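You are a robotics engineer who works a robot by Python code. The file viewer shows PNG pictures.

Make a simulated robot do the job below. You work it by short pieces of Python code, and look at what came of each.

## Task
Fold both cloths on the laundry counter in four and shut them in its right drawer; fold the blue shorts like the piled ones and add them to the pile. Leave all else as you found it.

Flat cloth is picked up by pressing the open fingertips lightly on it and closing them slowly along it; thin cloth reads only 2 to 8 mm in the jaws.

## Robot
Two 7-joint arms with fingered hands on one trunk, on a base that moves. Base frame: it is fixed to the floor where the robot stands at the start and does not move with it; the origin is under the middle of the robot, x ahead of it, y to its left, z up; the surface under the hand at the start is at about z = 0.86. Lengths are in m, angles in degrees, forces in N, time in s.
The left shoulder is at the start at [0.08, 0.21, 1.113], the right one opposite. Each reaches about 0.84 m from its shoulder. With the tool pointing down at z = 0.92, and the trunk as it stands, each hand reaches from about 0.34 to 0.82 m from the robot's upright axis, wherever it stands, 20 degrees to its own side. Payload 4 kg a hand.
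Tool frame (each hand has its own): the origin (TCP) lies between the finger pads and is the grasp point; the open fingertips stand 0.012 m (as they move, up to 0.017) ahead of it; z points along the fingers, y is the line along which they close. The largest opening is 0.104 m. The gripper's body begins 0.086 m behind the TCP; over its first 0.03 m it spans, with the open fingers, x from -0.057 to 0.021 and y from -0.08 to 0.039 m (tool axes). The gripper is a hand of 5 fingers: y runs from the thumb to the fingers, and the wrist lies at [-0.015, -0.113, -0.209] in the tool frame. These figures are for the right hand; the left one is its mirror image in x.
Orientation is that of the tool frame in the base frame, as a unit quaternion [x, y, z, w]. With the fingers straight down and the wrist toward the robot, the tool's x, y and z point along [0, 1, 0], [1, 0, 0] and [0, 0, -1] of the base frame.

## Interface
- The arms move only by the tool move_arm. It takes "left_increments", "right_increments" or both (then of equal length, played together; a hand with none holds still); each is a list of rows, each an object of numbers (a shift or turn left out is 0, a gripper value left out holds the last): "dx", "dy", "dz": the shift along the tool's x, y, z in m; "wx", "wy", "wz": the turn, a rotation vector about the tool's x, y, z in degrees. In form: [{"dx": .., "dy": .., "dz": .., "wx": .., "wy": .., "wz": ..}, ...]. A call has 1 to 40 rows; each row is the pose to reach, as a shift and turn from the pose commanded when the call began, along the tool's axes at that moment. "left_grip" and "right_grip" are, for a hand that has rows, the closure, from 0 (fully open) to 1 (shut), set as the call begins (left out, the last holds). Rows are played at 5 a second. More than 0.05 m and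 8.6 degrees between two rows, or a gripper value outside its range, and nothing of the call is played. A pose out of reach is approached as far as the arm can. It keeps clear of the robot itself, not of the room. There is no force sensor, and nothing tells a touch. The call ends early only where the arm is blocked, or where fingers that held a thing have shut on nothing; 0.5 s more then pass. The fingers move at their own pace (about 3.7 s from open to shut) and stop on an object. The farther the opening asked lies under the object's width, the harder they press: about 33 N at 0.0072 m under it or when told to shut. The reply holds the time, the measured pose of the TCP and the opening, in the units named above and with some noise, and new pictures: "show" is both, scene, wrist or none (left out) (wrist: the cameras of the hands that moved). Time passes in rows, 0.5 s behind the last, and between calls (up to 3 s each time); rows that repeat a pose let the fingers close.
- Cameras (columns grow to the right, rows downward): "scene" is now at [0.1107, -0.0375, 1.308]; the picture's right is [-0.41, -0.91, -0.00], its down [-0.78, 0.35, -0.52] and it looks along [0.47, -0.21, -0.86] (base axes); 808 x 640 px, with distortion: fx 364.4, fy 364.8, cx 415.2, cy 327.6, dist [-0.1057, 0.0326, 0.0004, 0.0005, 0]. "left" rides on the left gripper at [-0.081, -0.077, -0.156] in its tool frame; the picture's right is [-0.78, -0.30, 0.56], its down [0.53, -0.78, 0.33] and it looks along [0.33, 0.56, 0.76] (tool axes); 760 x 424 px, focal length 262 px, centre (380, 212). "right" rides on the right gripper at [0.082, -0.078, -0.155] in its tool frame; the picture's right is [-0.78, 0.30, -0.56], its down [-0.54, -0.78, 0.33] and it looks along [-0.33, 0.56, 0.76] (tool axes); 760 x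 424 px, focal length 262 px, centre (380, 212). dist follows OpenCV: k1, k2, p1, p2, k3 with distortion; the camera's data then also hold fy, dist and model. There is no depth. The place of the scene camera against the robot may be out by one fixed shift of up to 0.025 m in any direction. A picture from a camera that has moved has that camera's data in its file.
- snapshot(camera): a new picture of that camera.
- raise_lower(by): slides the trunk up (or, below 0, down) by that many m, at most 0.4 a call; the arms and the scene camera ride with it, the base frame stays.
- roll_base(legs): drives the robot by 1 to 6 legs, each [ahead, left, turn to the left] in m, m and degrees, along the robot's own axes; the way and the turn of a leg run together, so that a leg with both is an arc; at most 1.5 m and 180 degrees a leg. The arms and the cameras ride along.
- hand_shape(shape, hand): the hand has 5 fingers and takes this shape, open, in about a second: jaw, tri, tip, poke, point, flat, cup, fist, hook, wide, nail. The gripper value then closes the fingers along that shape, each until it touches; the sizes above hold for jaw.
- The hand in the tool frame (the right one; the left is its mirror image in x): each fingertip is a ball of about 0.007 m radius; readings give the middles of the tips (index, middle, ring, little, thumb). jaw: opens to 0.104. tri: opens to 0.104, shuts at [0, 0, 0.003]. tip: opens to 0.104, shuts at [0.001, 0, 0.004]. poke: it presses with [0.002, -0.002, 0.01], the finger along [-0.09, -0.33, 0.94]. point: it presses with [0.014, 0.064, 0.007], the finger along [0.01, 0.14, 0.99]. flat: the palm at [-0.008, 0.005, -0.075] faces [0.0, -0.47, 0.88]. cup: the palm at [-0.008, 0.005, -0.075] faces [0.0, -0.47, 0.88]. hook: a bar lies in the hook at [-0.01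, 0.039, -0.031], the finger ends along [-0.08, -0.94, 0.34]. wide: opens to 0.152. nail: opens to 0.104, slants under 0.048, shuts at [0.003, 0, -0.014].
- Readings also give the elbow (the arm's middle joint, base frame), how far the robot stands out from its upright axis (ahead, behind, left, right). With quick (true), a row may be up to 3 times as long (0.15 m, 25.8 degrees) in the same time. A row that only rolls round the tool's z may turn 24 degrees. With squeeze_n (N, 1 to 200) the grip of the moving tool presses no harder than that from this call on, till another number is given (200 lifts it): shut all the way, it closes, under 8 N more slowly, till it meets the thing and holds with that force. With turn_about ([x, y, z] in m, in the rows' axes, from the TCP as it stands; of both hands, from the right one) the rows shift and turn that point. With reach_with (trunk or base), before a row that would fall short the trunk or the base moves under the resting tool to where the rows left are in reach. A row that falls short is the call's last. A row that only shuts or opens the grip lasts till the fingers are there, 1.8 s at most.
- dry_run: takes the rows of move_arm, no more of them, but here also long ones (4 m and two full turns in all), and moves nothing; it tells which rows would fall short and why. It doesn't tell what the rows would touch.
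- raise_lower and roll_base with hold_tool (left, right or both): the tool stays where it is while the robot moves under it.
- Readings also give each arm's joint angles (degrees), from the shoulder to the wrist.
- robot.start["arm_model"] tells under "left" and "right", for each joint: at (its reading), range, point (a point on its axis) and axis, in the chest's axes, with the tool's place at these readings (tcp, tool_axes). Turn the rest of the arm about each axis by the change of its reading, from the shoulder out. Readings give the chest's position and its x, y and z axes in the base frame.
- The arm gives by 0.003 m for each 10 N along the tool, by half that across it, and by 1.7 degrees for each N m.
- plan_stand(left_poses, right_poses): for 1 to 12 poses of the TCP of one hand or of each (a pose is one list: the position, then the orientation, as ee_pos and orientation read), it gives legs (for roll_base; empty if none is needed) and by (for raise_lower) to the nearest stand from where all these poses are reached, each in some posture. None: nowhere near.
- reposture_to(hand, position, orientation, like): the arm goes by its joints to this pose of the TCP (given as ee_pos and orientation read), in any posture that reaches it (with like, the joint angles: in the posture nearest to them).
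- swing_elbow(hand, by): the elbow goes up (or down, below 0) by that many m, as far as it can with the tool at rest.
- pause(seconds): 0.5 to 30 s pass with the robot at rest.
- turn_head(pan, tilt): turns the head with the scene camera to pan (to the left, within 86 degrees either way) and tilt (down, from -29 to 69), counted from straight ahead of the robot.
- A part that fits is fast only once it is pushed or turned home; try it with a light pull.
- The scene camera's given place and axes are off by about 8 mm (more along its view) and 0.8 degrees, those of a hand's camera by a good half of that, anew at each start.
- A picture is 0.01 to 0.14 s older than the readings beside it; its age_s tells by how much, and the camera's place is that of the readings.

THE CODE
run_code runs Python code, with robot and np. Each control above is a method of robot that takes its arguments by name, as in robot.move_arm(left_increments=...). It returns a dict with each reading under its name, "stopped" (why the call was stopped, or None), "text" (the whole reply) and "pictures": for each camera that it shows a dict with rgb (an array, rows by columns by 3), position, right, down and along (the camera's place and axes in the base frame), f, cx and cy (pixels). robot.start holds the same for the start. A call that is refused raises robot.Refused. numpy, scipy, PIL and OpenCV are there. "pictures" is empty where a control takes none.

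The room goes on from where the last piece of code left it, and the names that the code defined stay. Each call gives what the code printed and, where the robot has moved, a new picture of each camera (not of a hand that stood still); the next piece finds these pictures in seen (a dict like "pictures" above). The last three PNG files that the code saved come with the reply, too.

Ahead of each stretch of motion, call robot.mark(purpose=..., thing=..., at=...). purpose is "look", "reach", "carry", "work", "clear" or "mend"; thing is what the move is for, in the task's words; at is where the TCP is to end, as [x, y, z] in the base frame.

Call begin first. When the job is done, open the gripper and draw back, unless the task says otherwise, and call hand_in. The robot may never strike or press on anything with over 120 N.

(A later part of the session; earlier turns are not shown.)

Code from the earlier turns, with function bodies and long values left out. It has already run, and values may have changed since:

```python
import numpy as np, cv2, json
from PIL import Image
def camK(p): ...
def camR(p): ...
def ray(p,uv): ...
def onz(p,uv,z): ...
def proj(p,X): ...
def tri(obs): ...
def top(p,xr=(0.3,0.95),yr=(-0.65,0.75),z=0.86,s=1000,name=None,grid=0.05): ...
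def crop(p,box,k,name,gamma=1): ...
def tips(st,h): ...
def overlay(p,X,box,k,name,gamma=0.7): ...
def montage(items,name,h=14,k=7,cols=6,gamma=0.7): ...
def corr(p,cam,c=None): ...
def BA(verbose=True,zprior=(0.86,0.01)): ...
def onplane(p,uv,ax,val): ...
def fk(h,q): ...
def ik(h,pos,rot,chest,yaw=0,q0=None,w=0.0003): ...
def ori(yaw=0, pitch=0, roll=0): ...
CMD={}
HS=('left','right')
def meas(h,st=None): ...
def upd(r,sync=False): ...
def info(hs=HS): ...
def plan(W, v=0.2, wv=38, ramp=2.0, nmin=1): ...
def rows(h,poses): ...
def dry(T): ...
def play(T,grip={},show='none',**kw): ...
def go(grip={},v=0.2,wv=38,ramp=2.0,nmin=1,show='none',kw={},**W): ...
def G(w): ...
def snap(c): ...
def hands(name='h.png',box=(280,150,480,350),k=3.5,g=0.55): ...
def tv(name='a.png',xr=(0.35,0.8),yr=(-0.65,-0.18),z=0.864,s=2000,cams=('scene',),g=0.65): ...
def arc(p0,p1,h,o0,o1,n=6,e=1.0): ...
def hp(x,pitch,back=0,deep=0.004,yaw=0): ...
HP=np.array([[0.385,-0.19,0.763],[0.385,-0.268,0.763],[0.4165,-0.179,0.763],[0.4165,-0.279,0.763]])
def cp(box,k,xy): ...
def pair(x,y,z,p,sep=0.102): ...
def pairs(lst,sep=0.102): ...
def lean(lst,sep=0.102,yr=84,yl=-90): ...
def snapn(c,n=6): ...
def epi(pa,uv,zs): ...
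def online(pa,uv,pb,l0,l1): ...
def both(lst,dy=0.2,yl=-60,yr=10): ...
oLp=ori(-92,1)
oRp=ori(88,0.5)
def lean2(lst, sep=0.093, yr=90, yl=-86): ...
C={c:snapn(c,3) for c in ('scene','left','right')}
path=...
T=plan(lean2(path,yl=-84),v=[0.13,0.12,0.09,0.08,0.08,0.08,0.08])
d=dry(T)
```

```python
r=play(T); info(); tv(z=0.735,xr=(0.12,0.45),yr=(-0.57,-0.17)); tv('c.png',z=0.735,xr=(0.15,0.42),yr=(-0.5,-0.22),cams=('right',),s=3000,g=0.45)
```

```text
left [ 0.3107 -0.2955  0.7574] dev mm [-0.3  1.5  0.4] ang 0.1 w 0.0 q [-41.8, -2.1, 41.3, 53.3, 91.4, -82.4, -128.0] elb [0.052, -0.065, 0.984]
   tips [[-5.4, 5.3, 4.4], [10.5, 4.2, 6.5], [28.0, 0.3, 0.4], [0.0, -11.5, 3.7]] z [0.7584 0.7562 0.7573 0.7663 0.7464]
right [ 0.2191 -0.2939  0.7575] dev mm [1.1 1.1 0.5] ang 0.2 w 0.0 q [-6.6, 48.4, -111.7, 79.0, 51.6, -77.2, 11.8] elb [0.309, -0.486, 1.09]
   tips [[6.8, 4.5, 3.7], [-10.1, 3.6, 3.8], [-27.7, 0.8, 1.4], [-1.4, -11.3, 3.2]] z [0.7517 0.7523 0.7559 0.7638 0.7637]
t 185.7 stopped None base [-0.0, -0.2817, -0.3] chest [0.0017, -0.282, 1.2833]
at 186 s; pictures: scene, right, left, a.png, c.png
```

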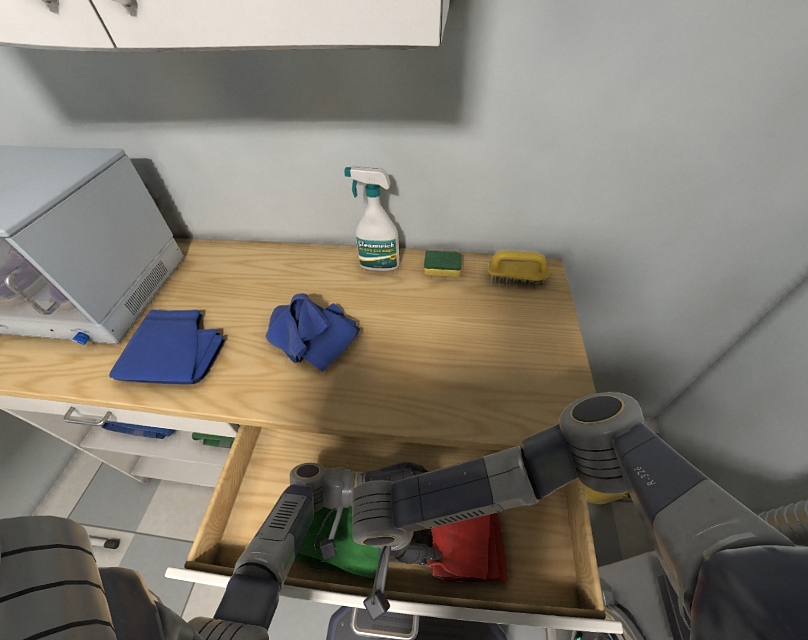

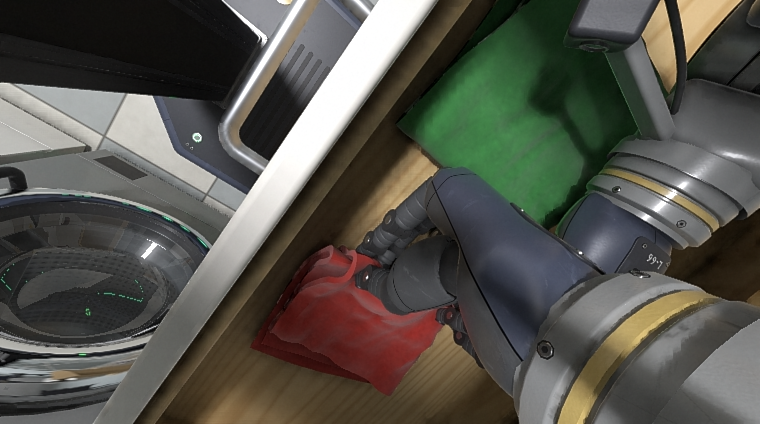

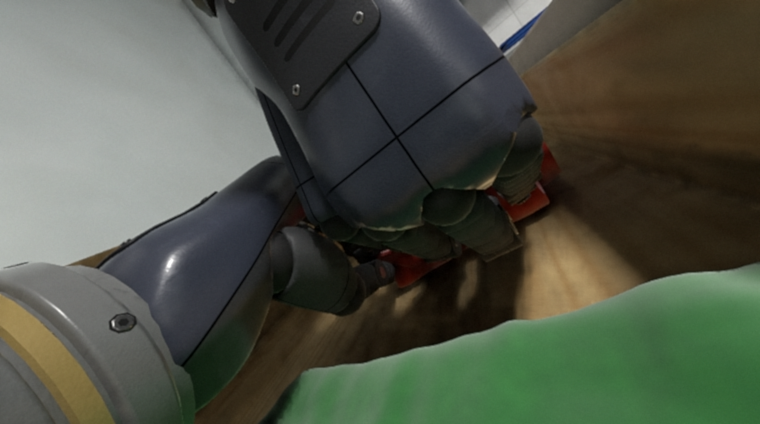

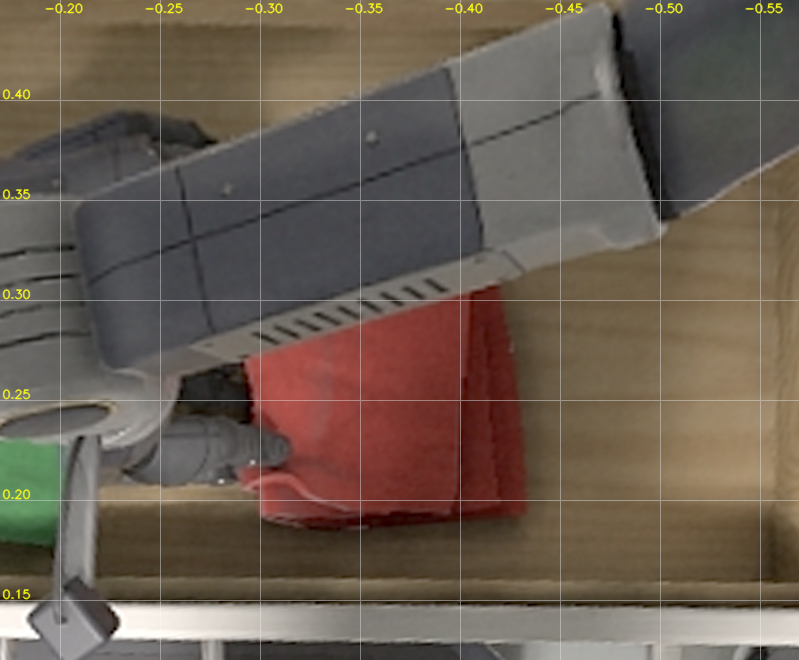

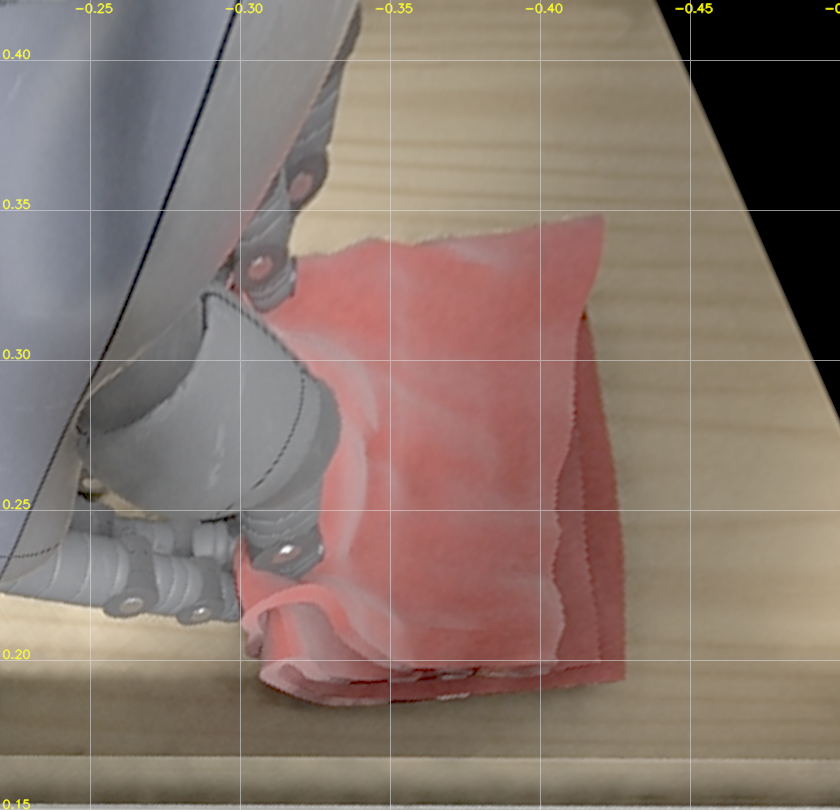

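```python
robot.mark(purpose='clear',thing='red cloth',at=[0.23,-0.25,0.90])
r=go(**lean2([(0.218,-0.288,0.762,48)],yl=-84),grip={'left':G(0.03),'right':G(0.03)},nmin=5)
T=plan({'right':[((0.218,-0.255,0.795),ori(90,-42)),((0.228,-0.27,0.88),ori(88,-15))],'left':[((0.311,-0.255,0.795),ori(-84,42)),((0.322,-0.18,0.90),ori(-80,25))]},v=0.12)
d=dry(T)
if 'every row is in reach' in d['text']:
    r=play(T); info(); tv(z=0.738,xr=(0.12,0.45),yr=(-0.57,0.0)); tv('c.png',z=0.738,xr=(0.15,0.42),yr=(-0.48,-0.2),cams=('left','right'),s=2500,g=0.45)
for ch in ([0.0,-0.05,1.283],[-0.06,-0.05,1.283],[-0.12,-0.05,1.283]):
  print(ch); q=[40,20,-60,110,20,-80,0]
  for p,oo in [((0.2,-0.33,0.9),ori(30,0)),((0.085,-0.34,0.85),ori(10,10)),((0.095,-0.34,0.745),ori(0,25)),((0.25,-0.34,0.74),ori(0,40)),((0.406,-0.34,0.74),ori(0,50))]:
    q,e,ea,pts_=ik('right',p,oo,np.array(ch),q0=q); print(p,np.round(q),round(e,4),round(ea,1),'elbow',pts_[3],'wrist',pts_[5])
```

```text
10 rows; dry: every row is in reach
left fingertips at the last pose, as now bent (base frame): [[0.32, -0.201, 0.906], [0.337, -0.198, 0.906], [0.353, -0.194, 0.91], [0.368, -0.188, 0.922], [0.319, -0.159, 0.888]]
right fingertips at the last pose, as now bent (base frame): [[0.223, -0.249, 0.87], [0.24, -0.249, 0.87], [0.257, -0.248, 0.874], [0.272, -0.244, 0.885], [0.227, -0.292, 0.883]]
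left [ 0.3216 -0.1783  0.9003] dev mm [-0.4  1.7  0.3] ang 0.2 w 0.0312 q [-49.4, -16.6, 57.2, 104.1, 75.5, -88.2, -83.7] elb [0.005, -0.011, 0.998]
   tips [[-6.2, 21.9, 3.9], [10.8, 21.6, 4.4], [27.2, 22.8, -0.1], [0.9, -23.0, 2.3]] z [0.906  0.9054 0.91   0.9214 0.8885]
right [ 0.228  -0.2693  0.8799] dev mm [ 0.   0.7 -0.1] ang 0.1 w 0.0316 q [25.3, 56.5, -114.9, 115.1, 44.7, -63.7, 12.2] elb [0.301, -0.619, 1.124]
   tips [[6.1, 21.9, 3.6], [-11.2, 22.0, 4.7], [-27.8, 23.6, -0.6], [0.0, -22.7, 2.4]] z [0.8707 0.8697 0.8744 0.8845 0.8835]
t 190.3 stopped None base [-0.0, -0.2817, -0.3] chest [0.0017, -0.2823, 1.2828]
[0.0, -0.05, 1.283]
(0.2, -0.33, 0.9) [  62.  -25.   11.  128.   43. -107.  -90.] 0.0 0.0 elbow [ 0.0142 -0.1289  1.0198] wrist [ 0.1093 -0.3997  1.1093]
(0.085, -0.34, 0.85) [  75.  -29.   40.  111.   60. -111. -115.] 0.0 0.0 elbow [ 0.0504 -0.1002  1.0294] wrist [-0.0583 -0.3805  1.0364]
(0.095, -0.34, 0.745) [  76.  -22.   44.   77.   64. -104. -133.] 0.0 0.0 elbow [ 0.0618 -0.1316  1.0114] wrist [-0.0963 -0.3549  0.8867]
(0.25, -0.34, 0.74) [  82.  -23.   14.   70.   81.  -88. -133.] 0.0 0.0 elbow [ 0.0646 -0.1231  1.0154] wrist [ 0.0285 -0.355   0.8273]
(0.406, -0.34, 0.74) [  85.  -14.  -21.   55.  105.  -67. -142.] 0.0 0.0 elbow [ 0.0635 -0.1688  0.9969] wrist [ 0.1727 -0.355   0.7876]
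[-0.06, -0.05, 1.283]
(0.2, -0.33, 0.9) [  62.  -19.   -4.  125.   37. -102.  -79.] 0.0 0.0 elbow [-0.0365 -0.1582  1.0054] wrist [ 0.1093 -0.3997  1.1093]
(0.085, -0.34, 0.85) [  78.  -33.   24.  116.   57. -102. -107.] 0.0 0.0 elbow [-0.0087 -0.0839  1.0401] wrist [-0.0583 -0.3805  1.0364]
(0.095, -0.34, 0.745) [  83.  -27.   27.   83.   67.  -94. -128.] 0.0 0.0 elbow [ 0.0095 -0.1087  1.0229] wrist [-0.0963 -0.355   0.8867]
(0.25, -0.34, 0.74) [  88.  -23.   -1.   71.   82.  -78. -131.] 0.0 0.0 elbow [ 0.0124 -0.1214  1.016 ] wrist [ 0.0285 -0.355   0.8273]
(0.406, -0.34, 0.74) [  84.   -7.  -40.   49.  123.  -55. -147.] 0.0001 0.0 elbow [ 0.0004 -0.2105  0.9872] wrist [ 0.1727 -0.355   0.7877]
[-0.12, -0.05, 1.283]
(0.2, -0.33, 0.9) [ 64. -10. -18. 119.  33. -98. -68.] 0.0 0.0 elbow [-0.0789 -0.1969  0.9916] wrist [ 0.1092 -0.3997  1.1093]
(0.085, -0.34, 0.85) [ 79. -33.  10. 118.  52. -92. -99.] 0.0 0.0 elbow [-0.0739 -0.0803  1.0434] wrist [-0.0583 -0.3805  1.0364]
(0.095, -0.34, 0.745) [  86.  -29.   13.   86.   68.  -84. -124.] 0.0 0.0 elbow [-0.0478 -0.0956  1.0308] wrist [-0.0963 -0.355   0.8867]
(0.25, -0.34, 0.74) [  92.  -22.  -16.   69.   84.  -68. -130.] 0.0 0.0 elbow [-0.0431 -0.1289  1.0122] wrist [ 0.0285 -0.355   0.8274]
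(0.406, -0.34, 0.74) [  46.    5.  -27.   41.  153.  -45. -158.] 0.0001 0.0 elbow [-0.0404 -0.2726  0.9832] wrist [ 0.1727 -0.355   0.7877]
at 190 s; pictures: scene, right, left, a.png, c.png
```

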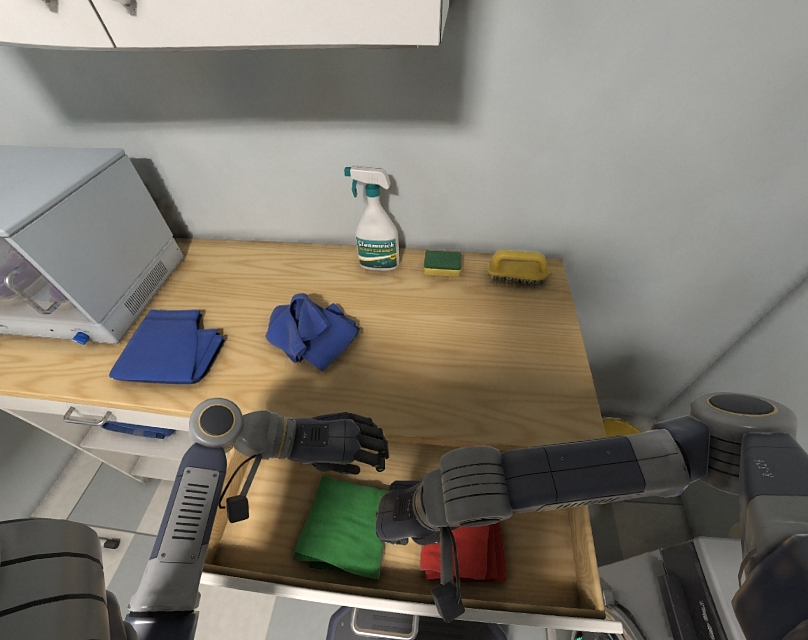

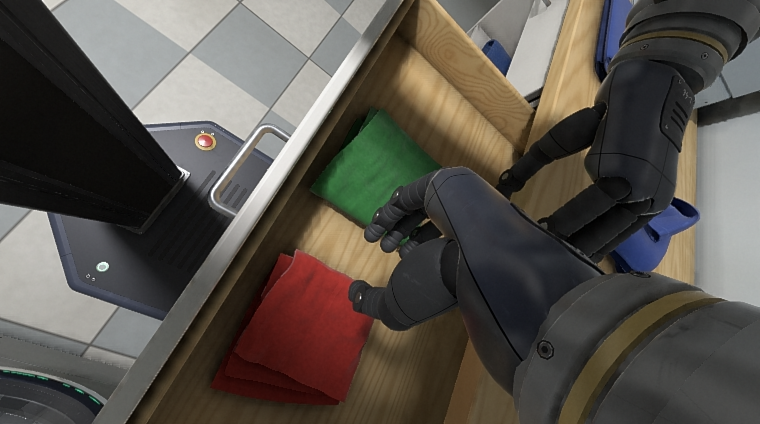

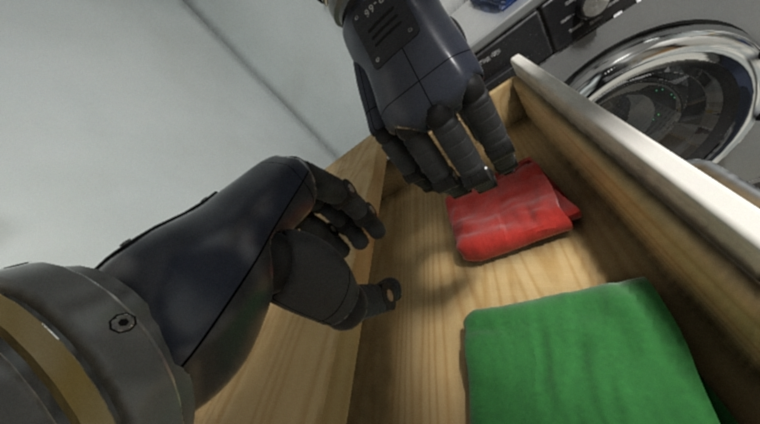

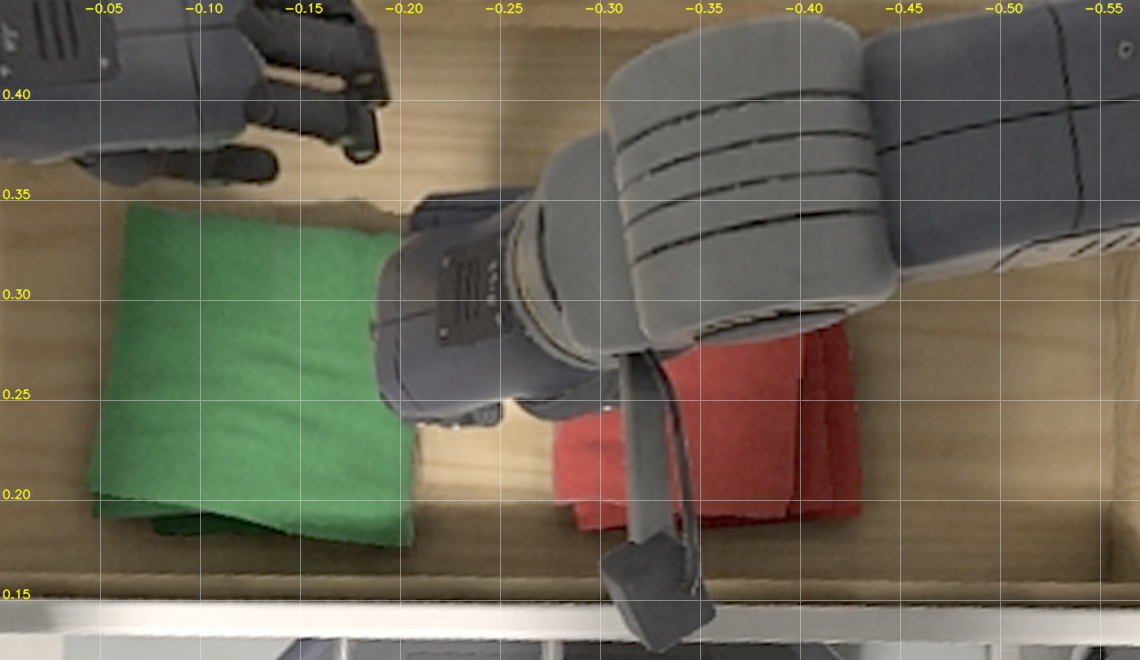

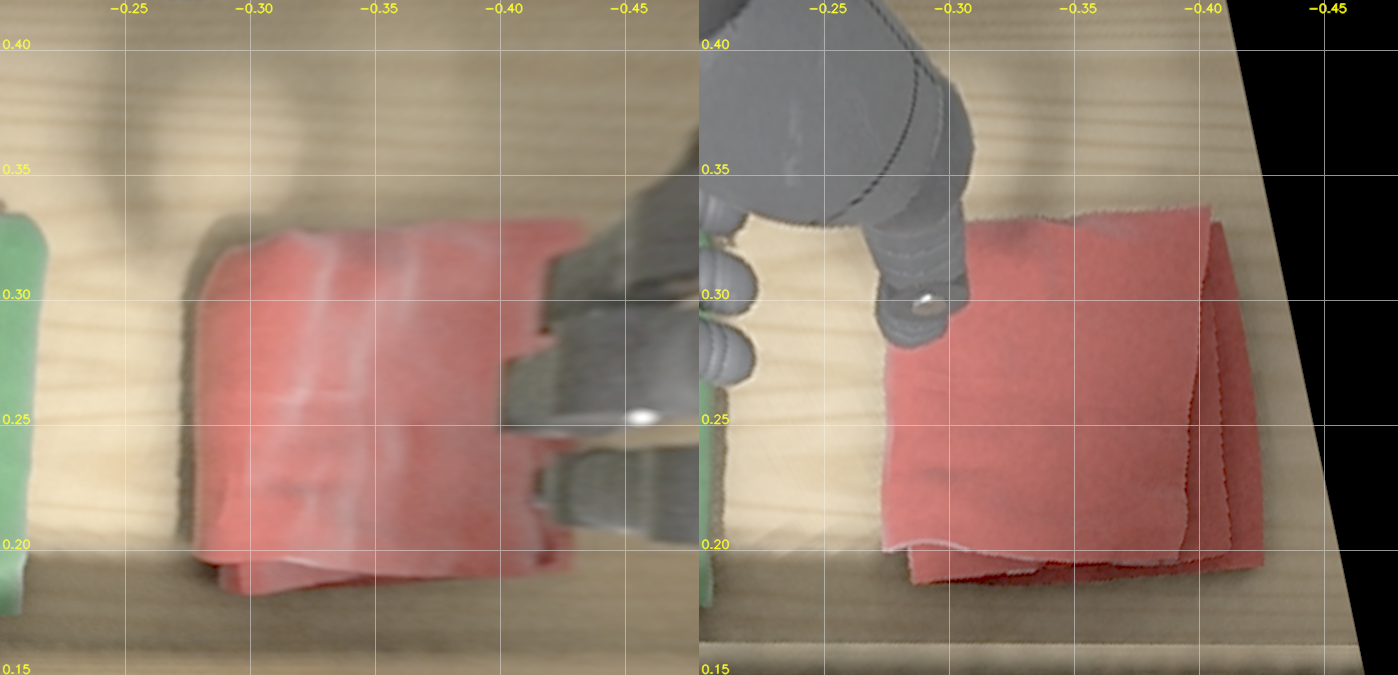

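```python
robot.mark(purpose='reach',thing='right drawer',at=[0.11,-0.105,0.745])
T=plan({'left':[((0.38,-0.12,0.97),ori(-60,15)),((0.48,-0.04,1.02),ori(-30,10))],'right':[((0.24,-0.275,0.92),ori(70,-8)),((0.26,-0.28,0.925),ori(45,0))]},v=0.2)
d=dry(T)
if 'every row is in reach' in d['text']:
    r=play(T,grip={'right':G(0.012)})
    r=upd(robot.roll_base(legs=[[-0.15,0.125,0]]),True); info()
    T=plan({'right':[((0.085,-0.12,0.85),ori(20,10)),((0.095,-0.105,0.75),ori(5,22)),((0.12,-0.105,0.742),ori(0,26)),((0.27,-0.105,0.742),ori(0,38)),((0.408,-0.105,0.742),ori(0,48))]},v=[0.15,0.15,0.06,0.1,0.1])
    d=dry(T)
```

```text
9 rows; dry: every row is in reach
left fingertips at the last pose, as now bent (base frame): [[0.496, -0.055, 1.021], [0.505, -0.04, 1.021], [0.514, -0.026, 1.025], [0.52, -0.012, 1.037], [0.461, -0.028, 1.014]]
right fingertips at the last pose, as now bent (base frame): [[0.271, -0.259, 0.921], [0.283, -0.271, 0.921], [0.296, -0.283, 0.925], [0.307, -0.293, 0.937], [0.244, -0.295, 0.922]]
left [0.3292 0.0898 1.0202] dev mm [0. 0. 0.] ang 0.0 w 0.0311 q [-21.2, 32.6, 57.2, 110.1, 16.2, -106.9, -58.7] elb [0.066, -0.017, 1.024]
   tips [[-6.2, 21.9, 3.9], [10.8, 21.6, 4.4], [27.2, 22.8, -0.1], [0.9, -23.0, 2.3]] z [1.0202 1.0197 1.0243 1.0362 1.0139]
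right [ 0.1099 -0.1511  0.9251] dev mm [0. 0. 0.] ang 0.0 w 0.012 q [46.8, 44.2, -124.8, 129.1, 7.6, -73.4, 49.9] elb [0.066, -0.536, 1.076]
   tips [[6.1, 12.7, 3.8], [-11.7, 13.7, 3.7], [-28.1, 12.2, -0.9], [0.6, -13.8, 2.5]] z [0.9213 0.9214 0.926  0.9364 0.9226]
t 194.6 stopped None base [-0.1505, -0.1535, -0.2] chest [-0.1484, -0.1554, 1.2826]
26 rows; dry: every row is in reach
right fingertips at the last pose, as now bent (base frame): [[0.42, -0.1, 0.749], [0.42, -0.117, 0.749], [0.417, -0.134, 0.752], [0.409, -0.148, 0.761], [0.401, -0.106, 0.73]]
at 195 s; pictures: scene, right, left
```

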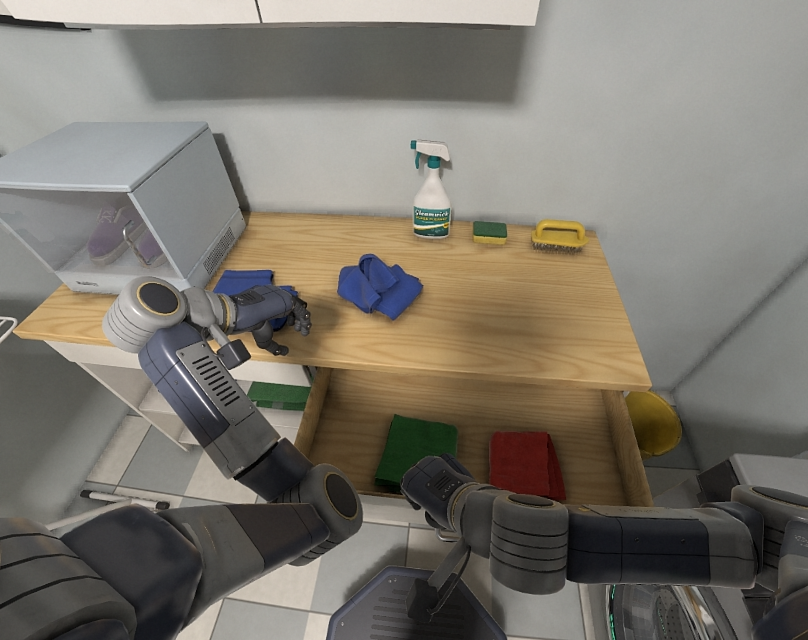

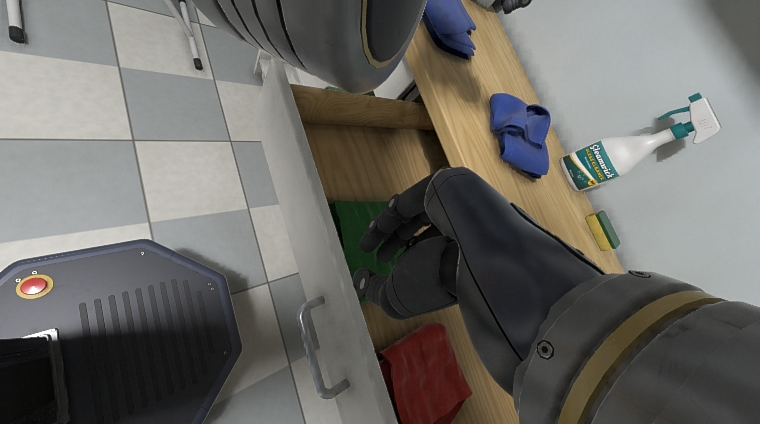

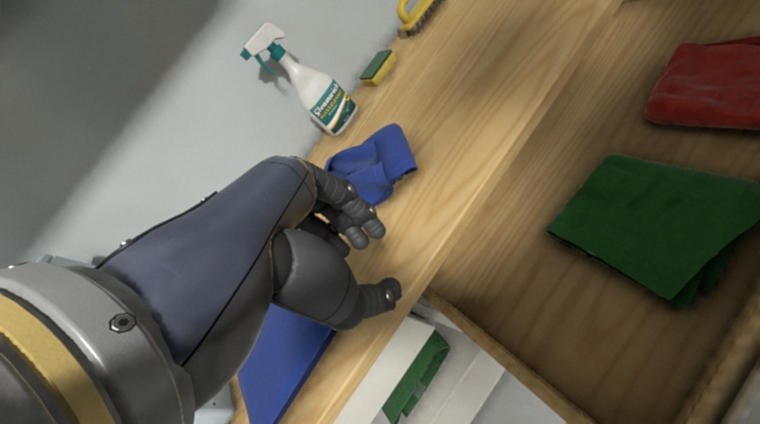

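```python
crop(snapn('left',4),(520,20,760,320),4,'a.png',0.45); crop(snapn('scene',4),(360,400,580,510),6,'b.png',0.5)
r=go(right=[((0.082,-0.12,0.855),ori(18,10)),((0.095,-0.105,0.75),ori(3,24))],v=0.15)
robot.mark(purpose='work',thing='right drawer',at=[0.40,-0.105,0.742])
r=go(right=[((0.12,-0.105,0.742),ori(0,28)),((0.27,-0.105,0.742),ori(0,39)),((0.37,-0.105,0.742),ori(0,48)),((0.400,-0.105,0.742),ori(0,48))],v=[0.07,0.11,0.11,0.04]); info(['right'])
```

```text
right [ 0.3966 -0.1047  0.7428] dev mm [-3.4  0.3  0.8] ang 0.6 w 0.012 q [-37.0, 33.3, -76.1, 11.3, -54.8, -65.8, 146.5] elb [0.069, -0.285, 1.03]
   tips [[6.1, 12.7, 3.8], [-11.8, 8.0, 2.3], [-28.1, 12.2, -0.9], [0.6, -13.8, 2.5]] z [0.7497 0.7473 0.7527 0.7619 0.7308]
t 201.9 stopped None base [-0.1506, -0.1535, -0.2] chest [-0.1494, -0.1549, 1.2829]
at 202 s; pictures: scene, right, a.png, b.png
```

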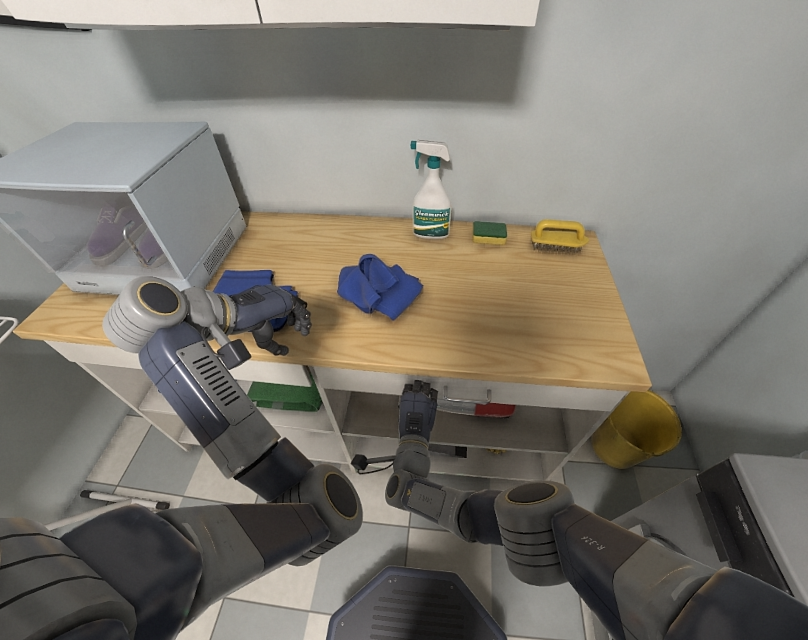

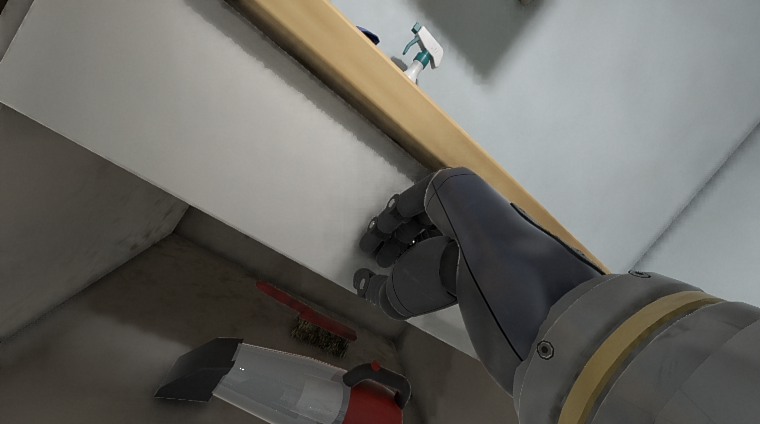

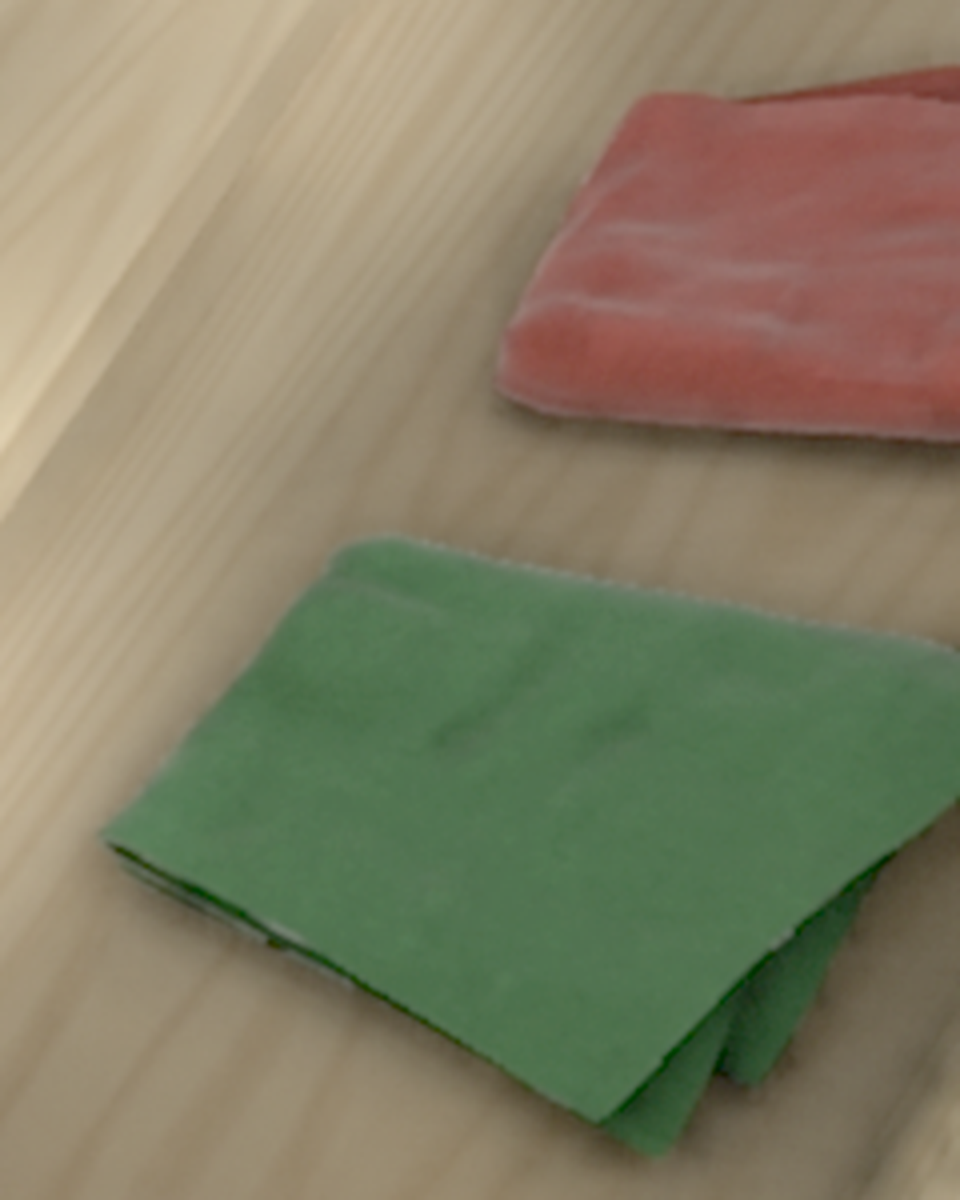

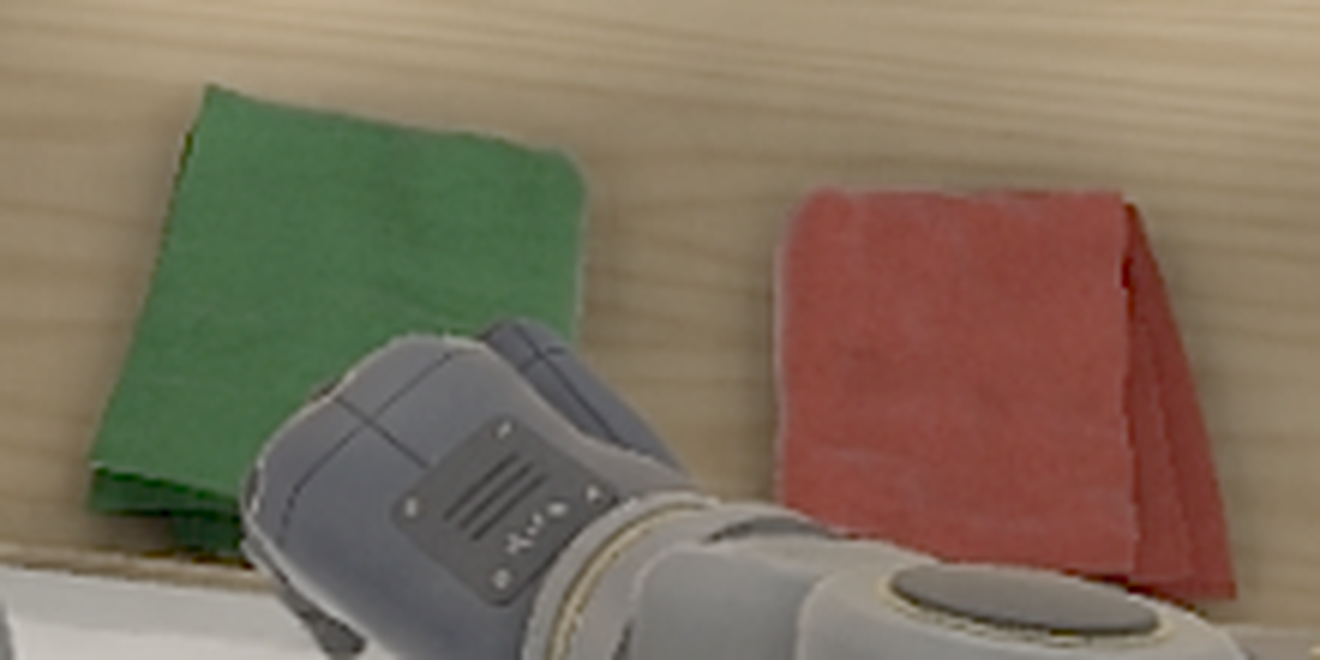

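```python
HP[:,2]=0.764
S=snapn('scene',3); overlay(S,HP,(420,370,520,420),10,'a.png')
print(onz(S,[(441,395.5)],0.764))
robot.mark(purpose='clear',thing='right drawer',at=[0.36,-0.28,1.0])
T=plan({'right':[((0.34,-0.11,0.775),ori(0,44)),((0.31,-0.17,0.89),ori(10,28)),((0.35,-0.26,1.0),ori(20,12))]},v=0.2)
d=dry(T)
if 'every row is in reach' in d['text']:
    r=play(T,grip={'right':G(0.04)}); info(['right'])
    overlay(snapn('right',3),HP,(0,100,380,424),3,'b.png')
```

```text
[ 0.392 -0.17   0.764]
11 rows; dry: every row is in reach
right fingertips at the last pose, as now bent (base frame): [[0.361, -0.25, 0.999], [0.361, -0.268, 1.0], [0.371, -0.283, 1.003], [0.376, -0.296, 1.015], [0.338, -0.265, 0.994]]
right [ 0.3506 -0.2611  1.0004] dev mm [ 0.6 -1.1  0.4] ang 0.3 w 0.0407 q [52.7, 69.5, -100.7, 112.9, 28.6, -54.7, 55.2] elb [0.084, -0.603, 1.181]
   tips [[5.8, 27.4, 3.9], [-11.2, 26.5, 4.3], [-28.5, 28.9, 0.1], [-0.2, -28.3, 3.1]] z [1.0024 1.0018 1.0064 1.0184 0.9914]
t 204.6 stopped None base [-0.1505, -0.1535, -0.2] chest [-0.1472, -0.1562, 1.2827]
at 205 s; pictures: scene, right, a.png, b.png
```

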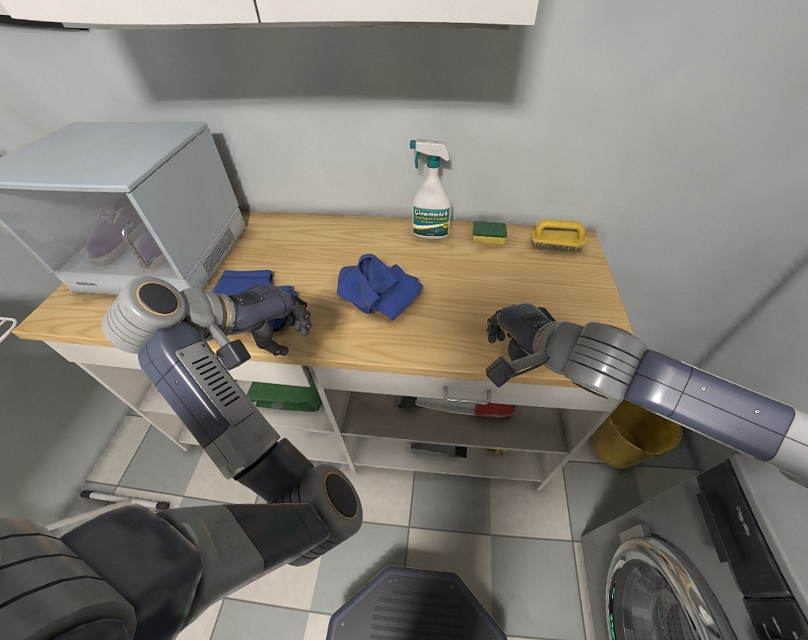

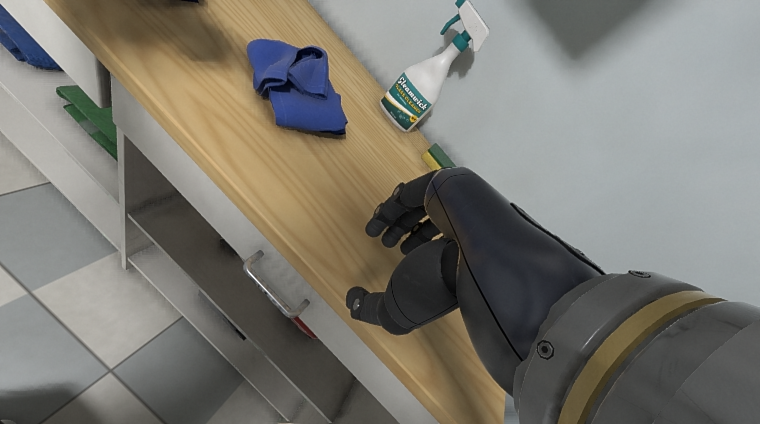

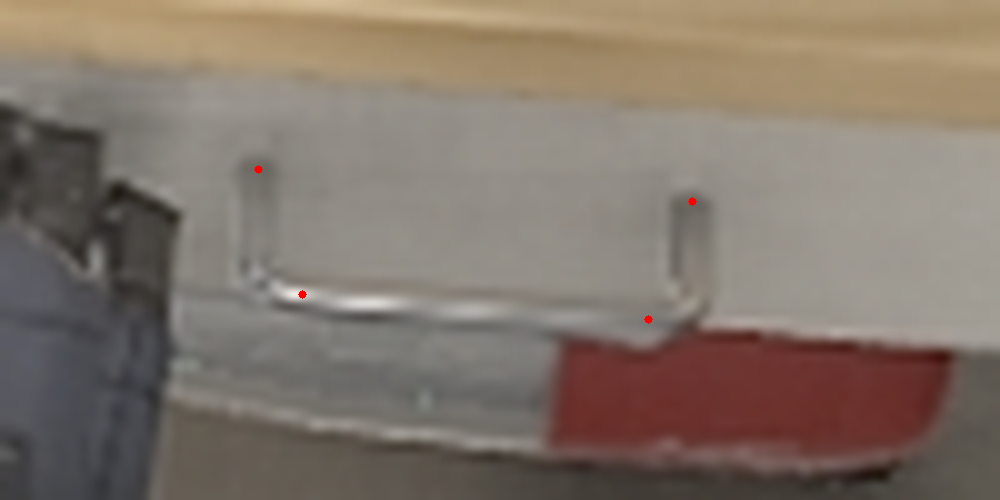

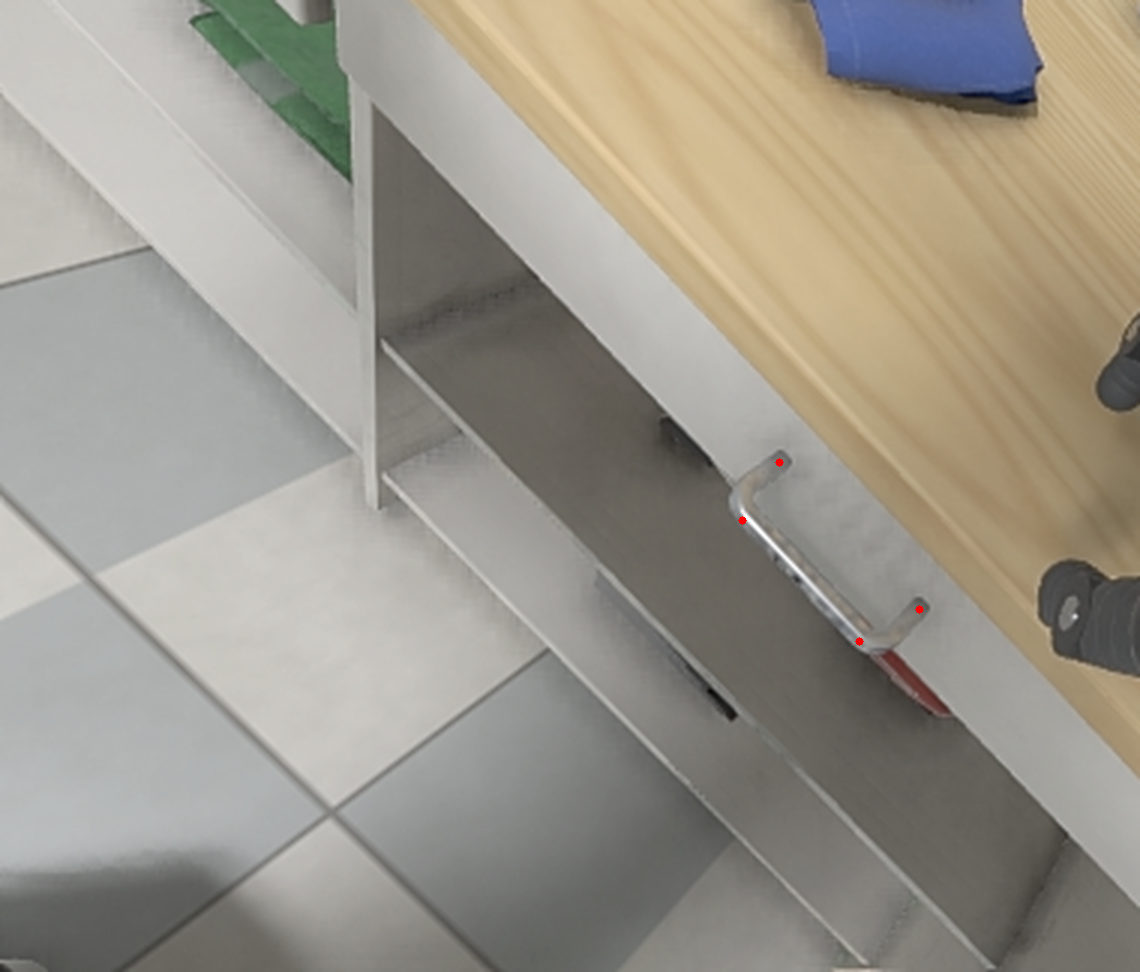

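```python
robot.mark(purpose='reach',thing='blue shorts',at=[0.51,-0.19,1.0])
r=upd(robot.roll_base(legs=[[0.16,0.07,0]]),True); info()
PB={c:snapn(c,5) for c in ('scene','left','right')}
```

```text
left [0.4906 0.1615 1.0185] dev mm [0. 0. 0.] ang 0.0 w 0.0311 q [-21.3, 32.4, 57.4, 110.7, 16.5, -107.3, -58.6] elb [0.223, 0.053, 1.024]
   tips [[-6.2, 21.9, 3.9], [10.8, 21.6, 4.4], [27.2, 22.8, -0.1], [0.9, -23.0, 2.3]] z [1.0185 1.0179 1.0225 1.0344 1.0122]
right [ 0.5114 -0.1887  0.9987] dev mm [0. 0. 0.] ang 0.0 w 0.0407 q [52.9, 69.4, -100.8, 113.4, 28.1, -55.0, 55.6] elb [0.242, -0.533, 1.181]
   tips [[5.8, 27.4, 3.9], [-11.2, 26.5, 4.3], [-28.5, 28.9, 0.1], [-0.2, -28.3, 3.1]] z [1.0005 0.9999 1.0045 1.0166 0.9898]
t 206.0 stopped None base [0.0059, -0.0863, -0.1] chest [0.0172, -0.0833, 1.2827]
at 206 s; pictures: scene, right, left
```

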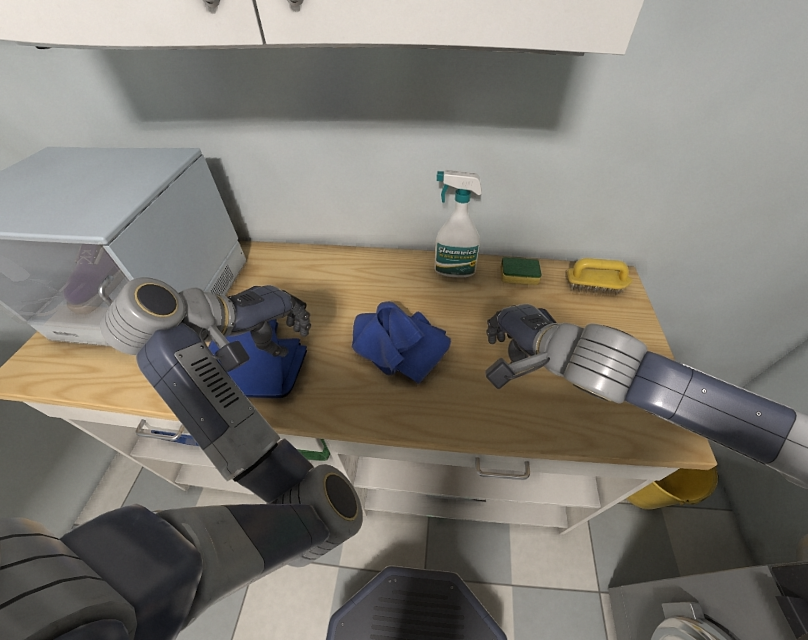

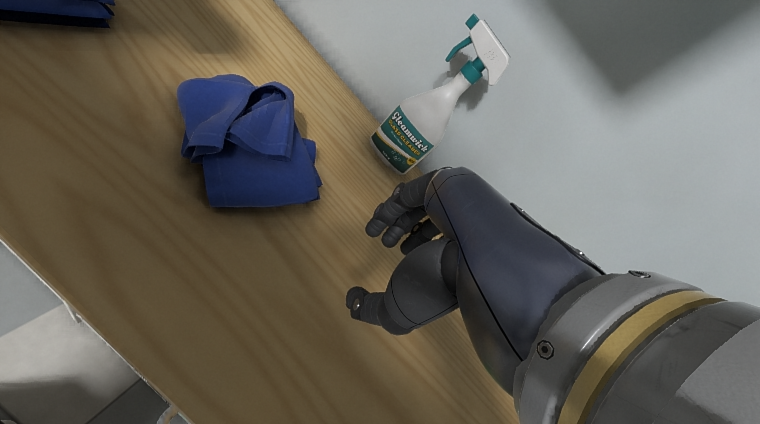

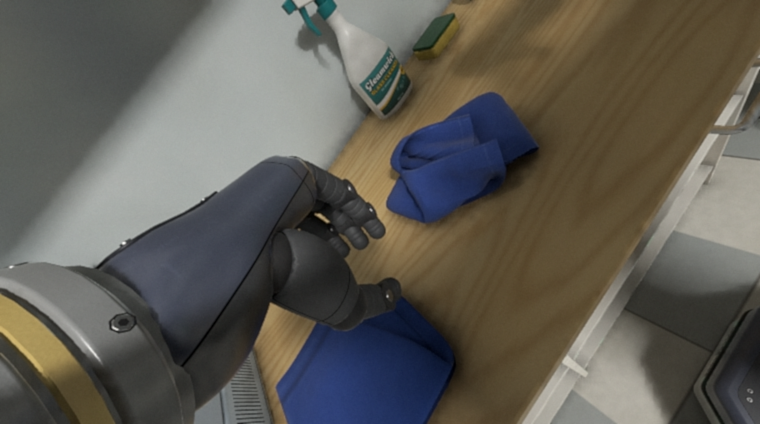

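```python
r=robot.snapshot(camera='scene'); print(r.keys()); 
if 'left_ee_pos' in r: upd(r,True); info()
PB={c:snapn(c,8) for c in ('scene','left','right')}
def enh(p,box,k,name,lo=5,hi=150):
    a=p['rgb'].astype(np.float32); b=np.clip((a[...,2]-lo)/(hi-lo),0,1)
    m=(a[...,2]>a[...,0]+5)
    o=(a/255)**0.6*255; o[m]=(np.stack([b*.8,b*.85,b],-1)*255)[m]
    im=Image.fromarray(o.astype(np.uint8)).crop(box); im.resize((int(im.width*k),int(im.height*k)),Image.BICUBIC).save(name)
enh(PB['scene'],(340,290,465,395),9,'a.png',20,140); enh(PB['right'],(165,60,335,220),7,'b.png',10,120); enh(PB['left'],(375,80,550,235),7,'c.png',10,130)
```

```text
dict_keys(['stopped', 'text', 'taken', 'pictures'])
at 206 s; pictures: a.png, b.png, c.png
```

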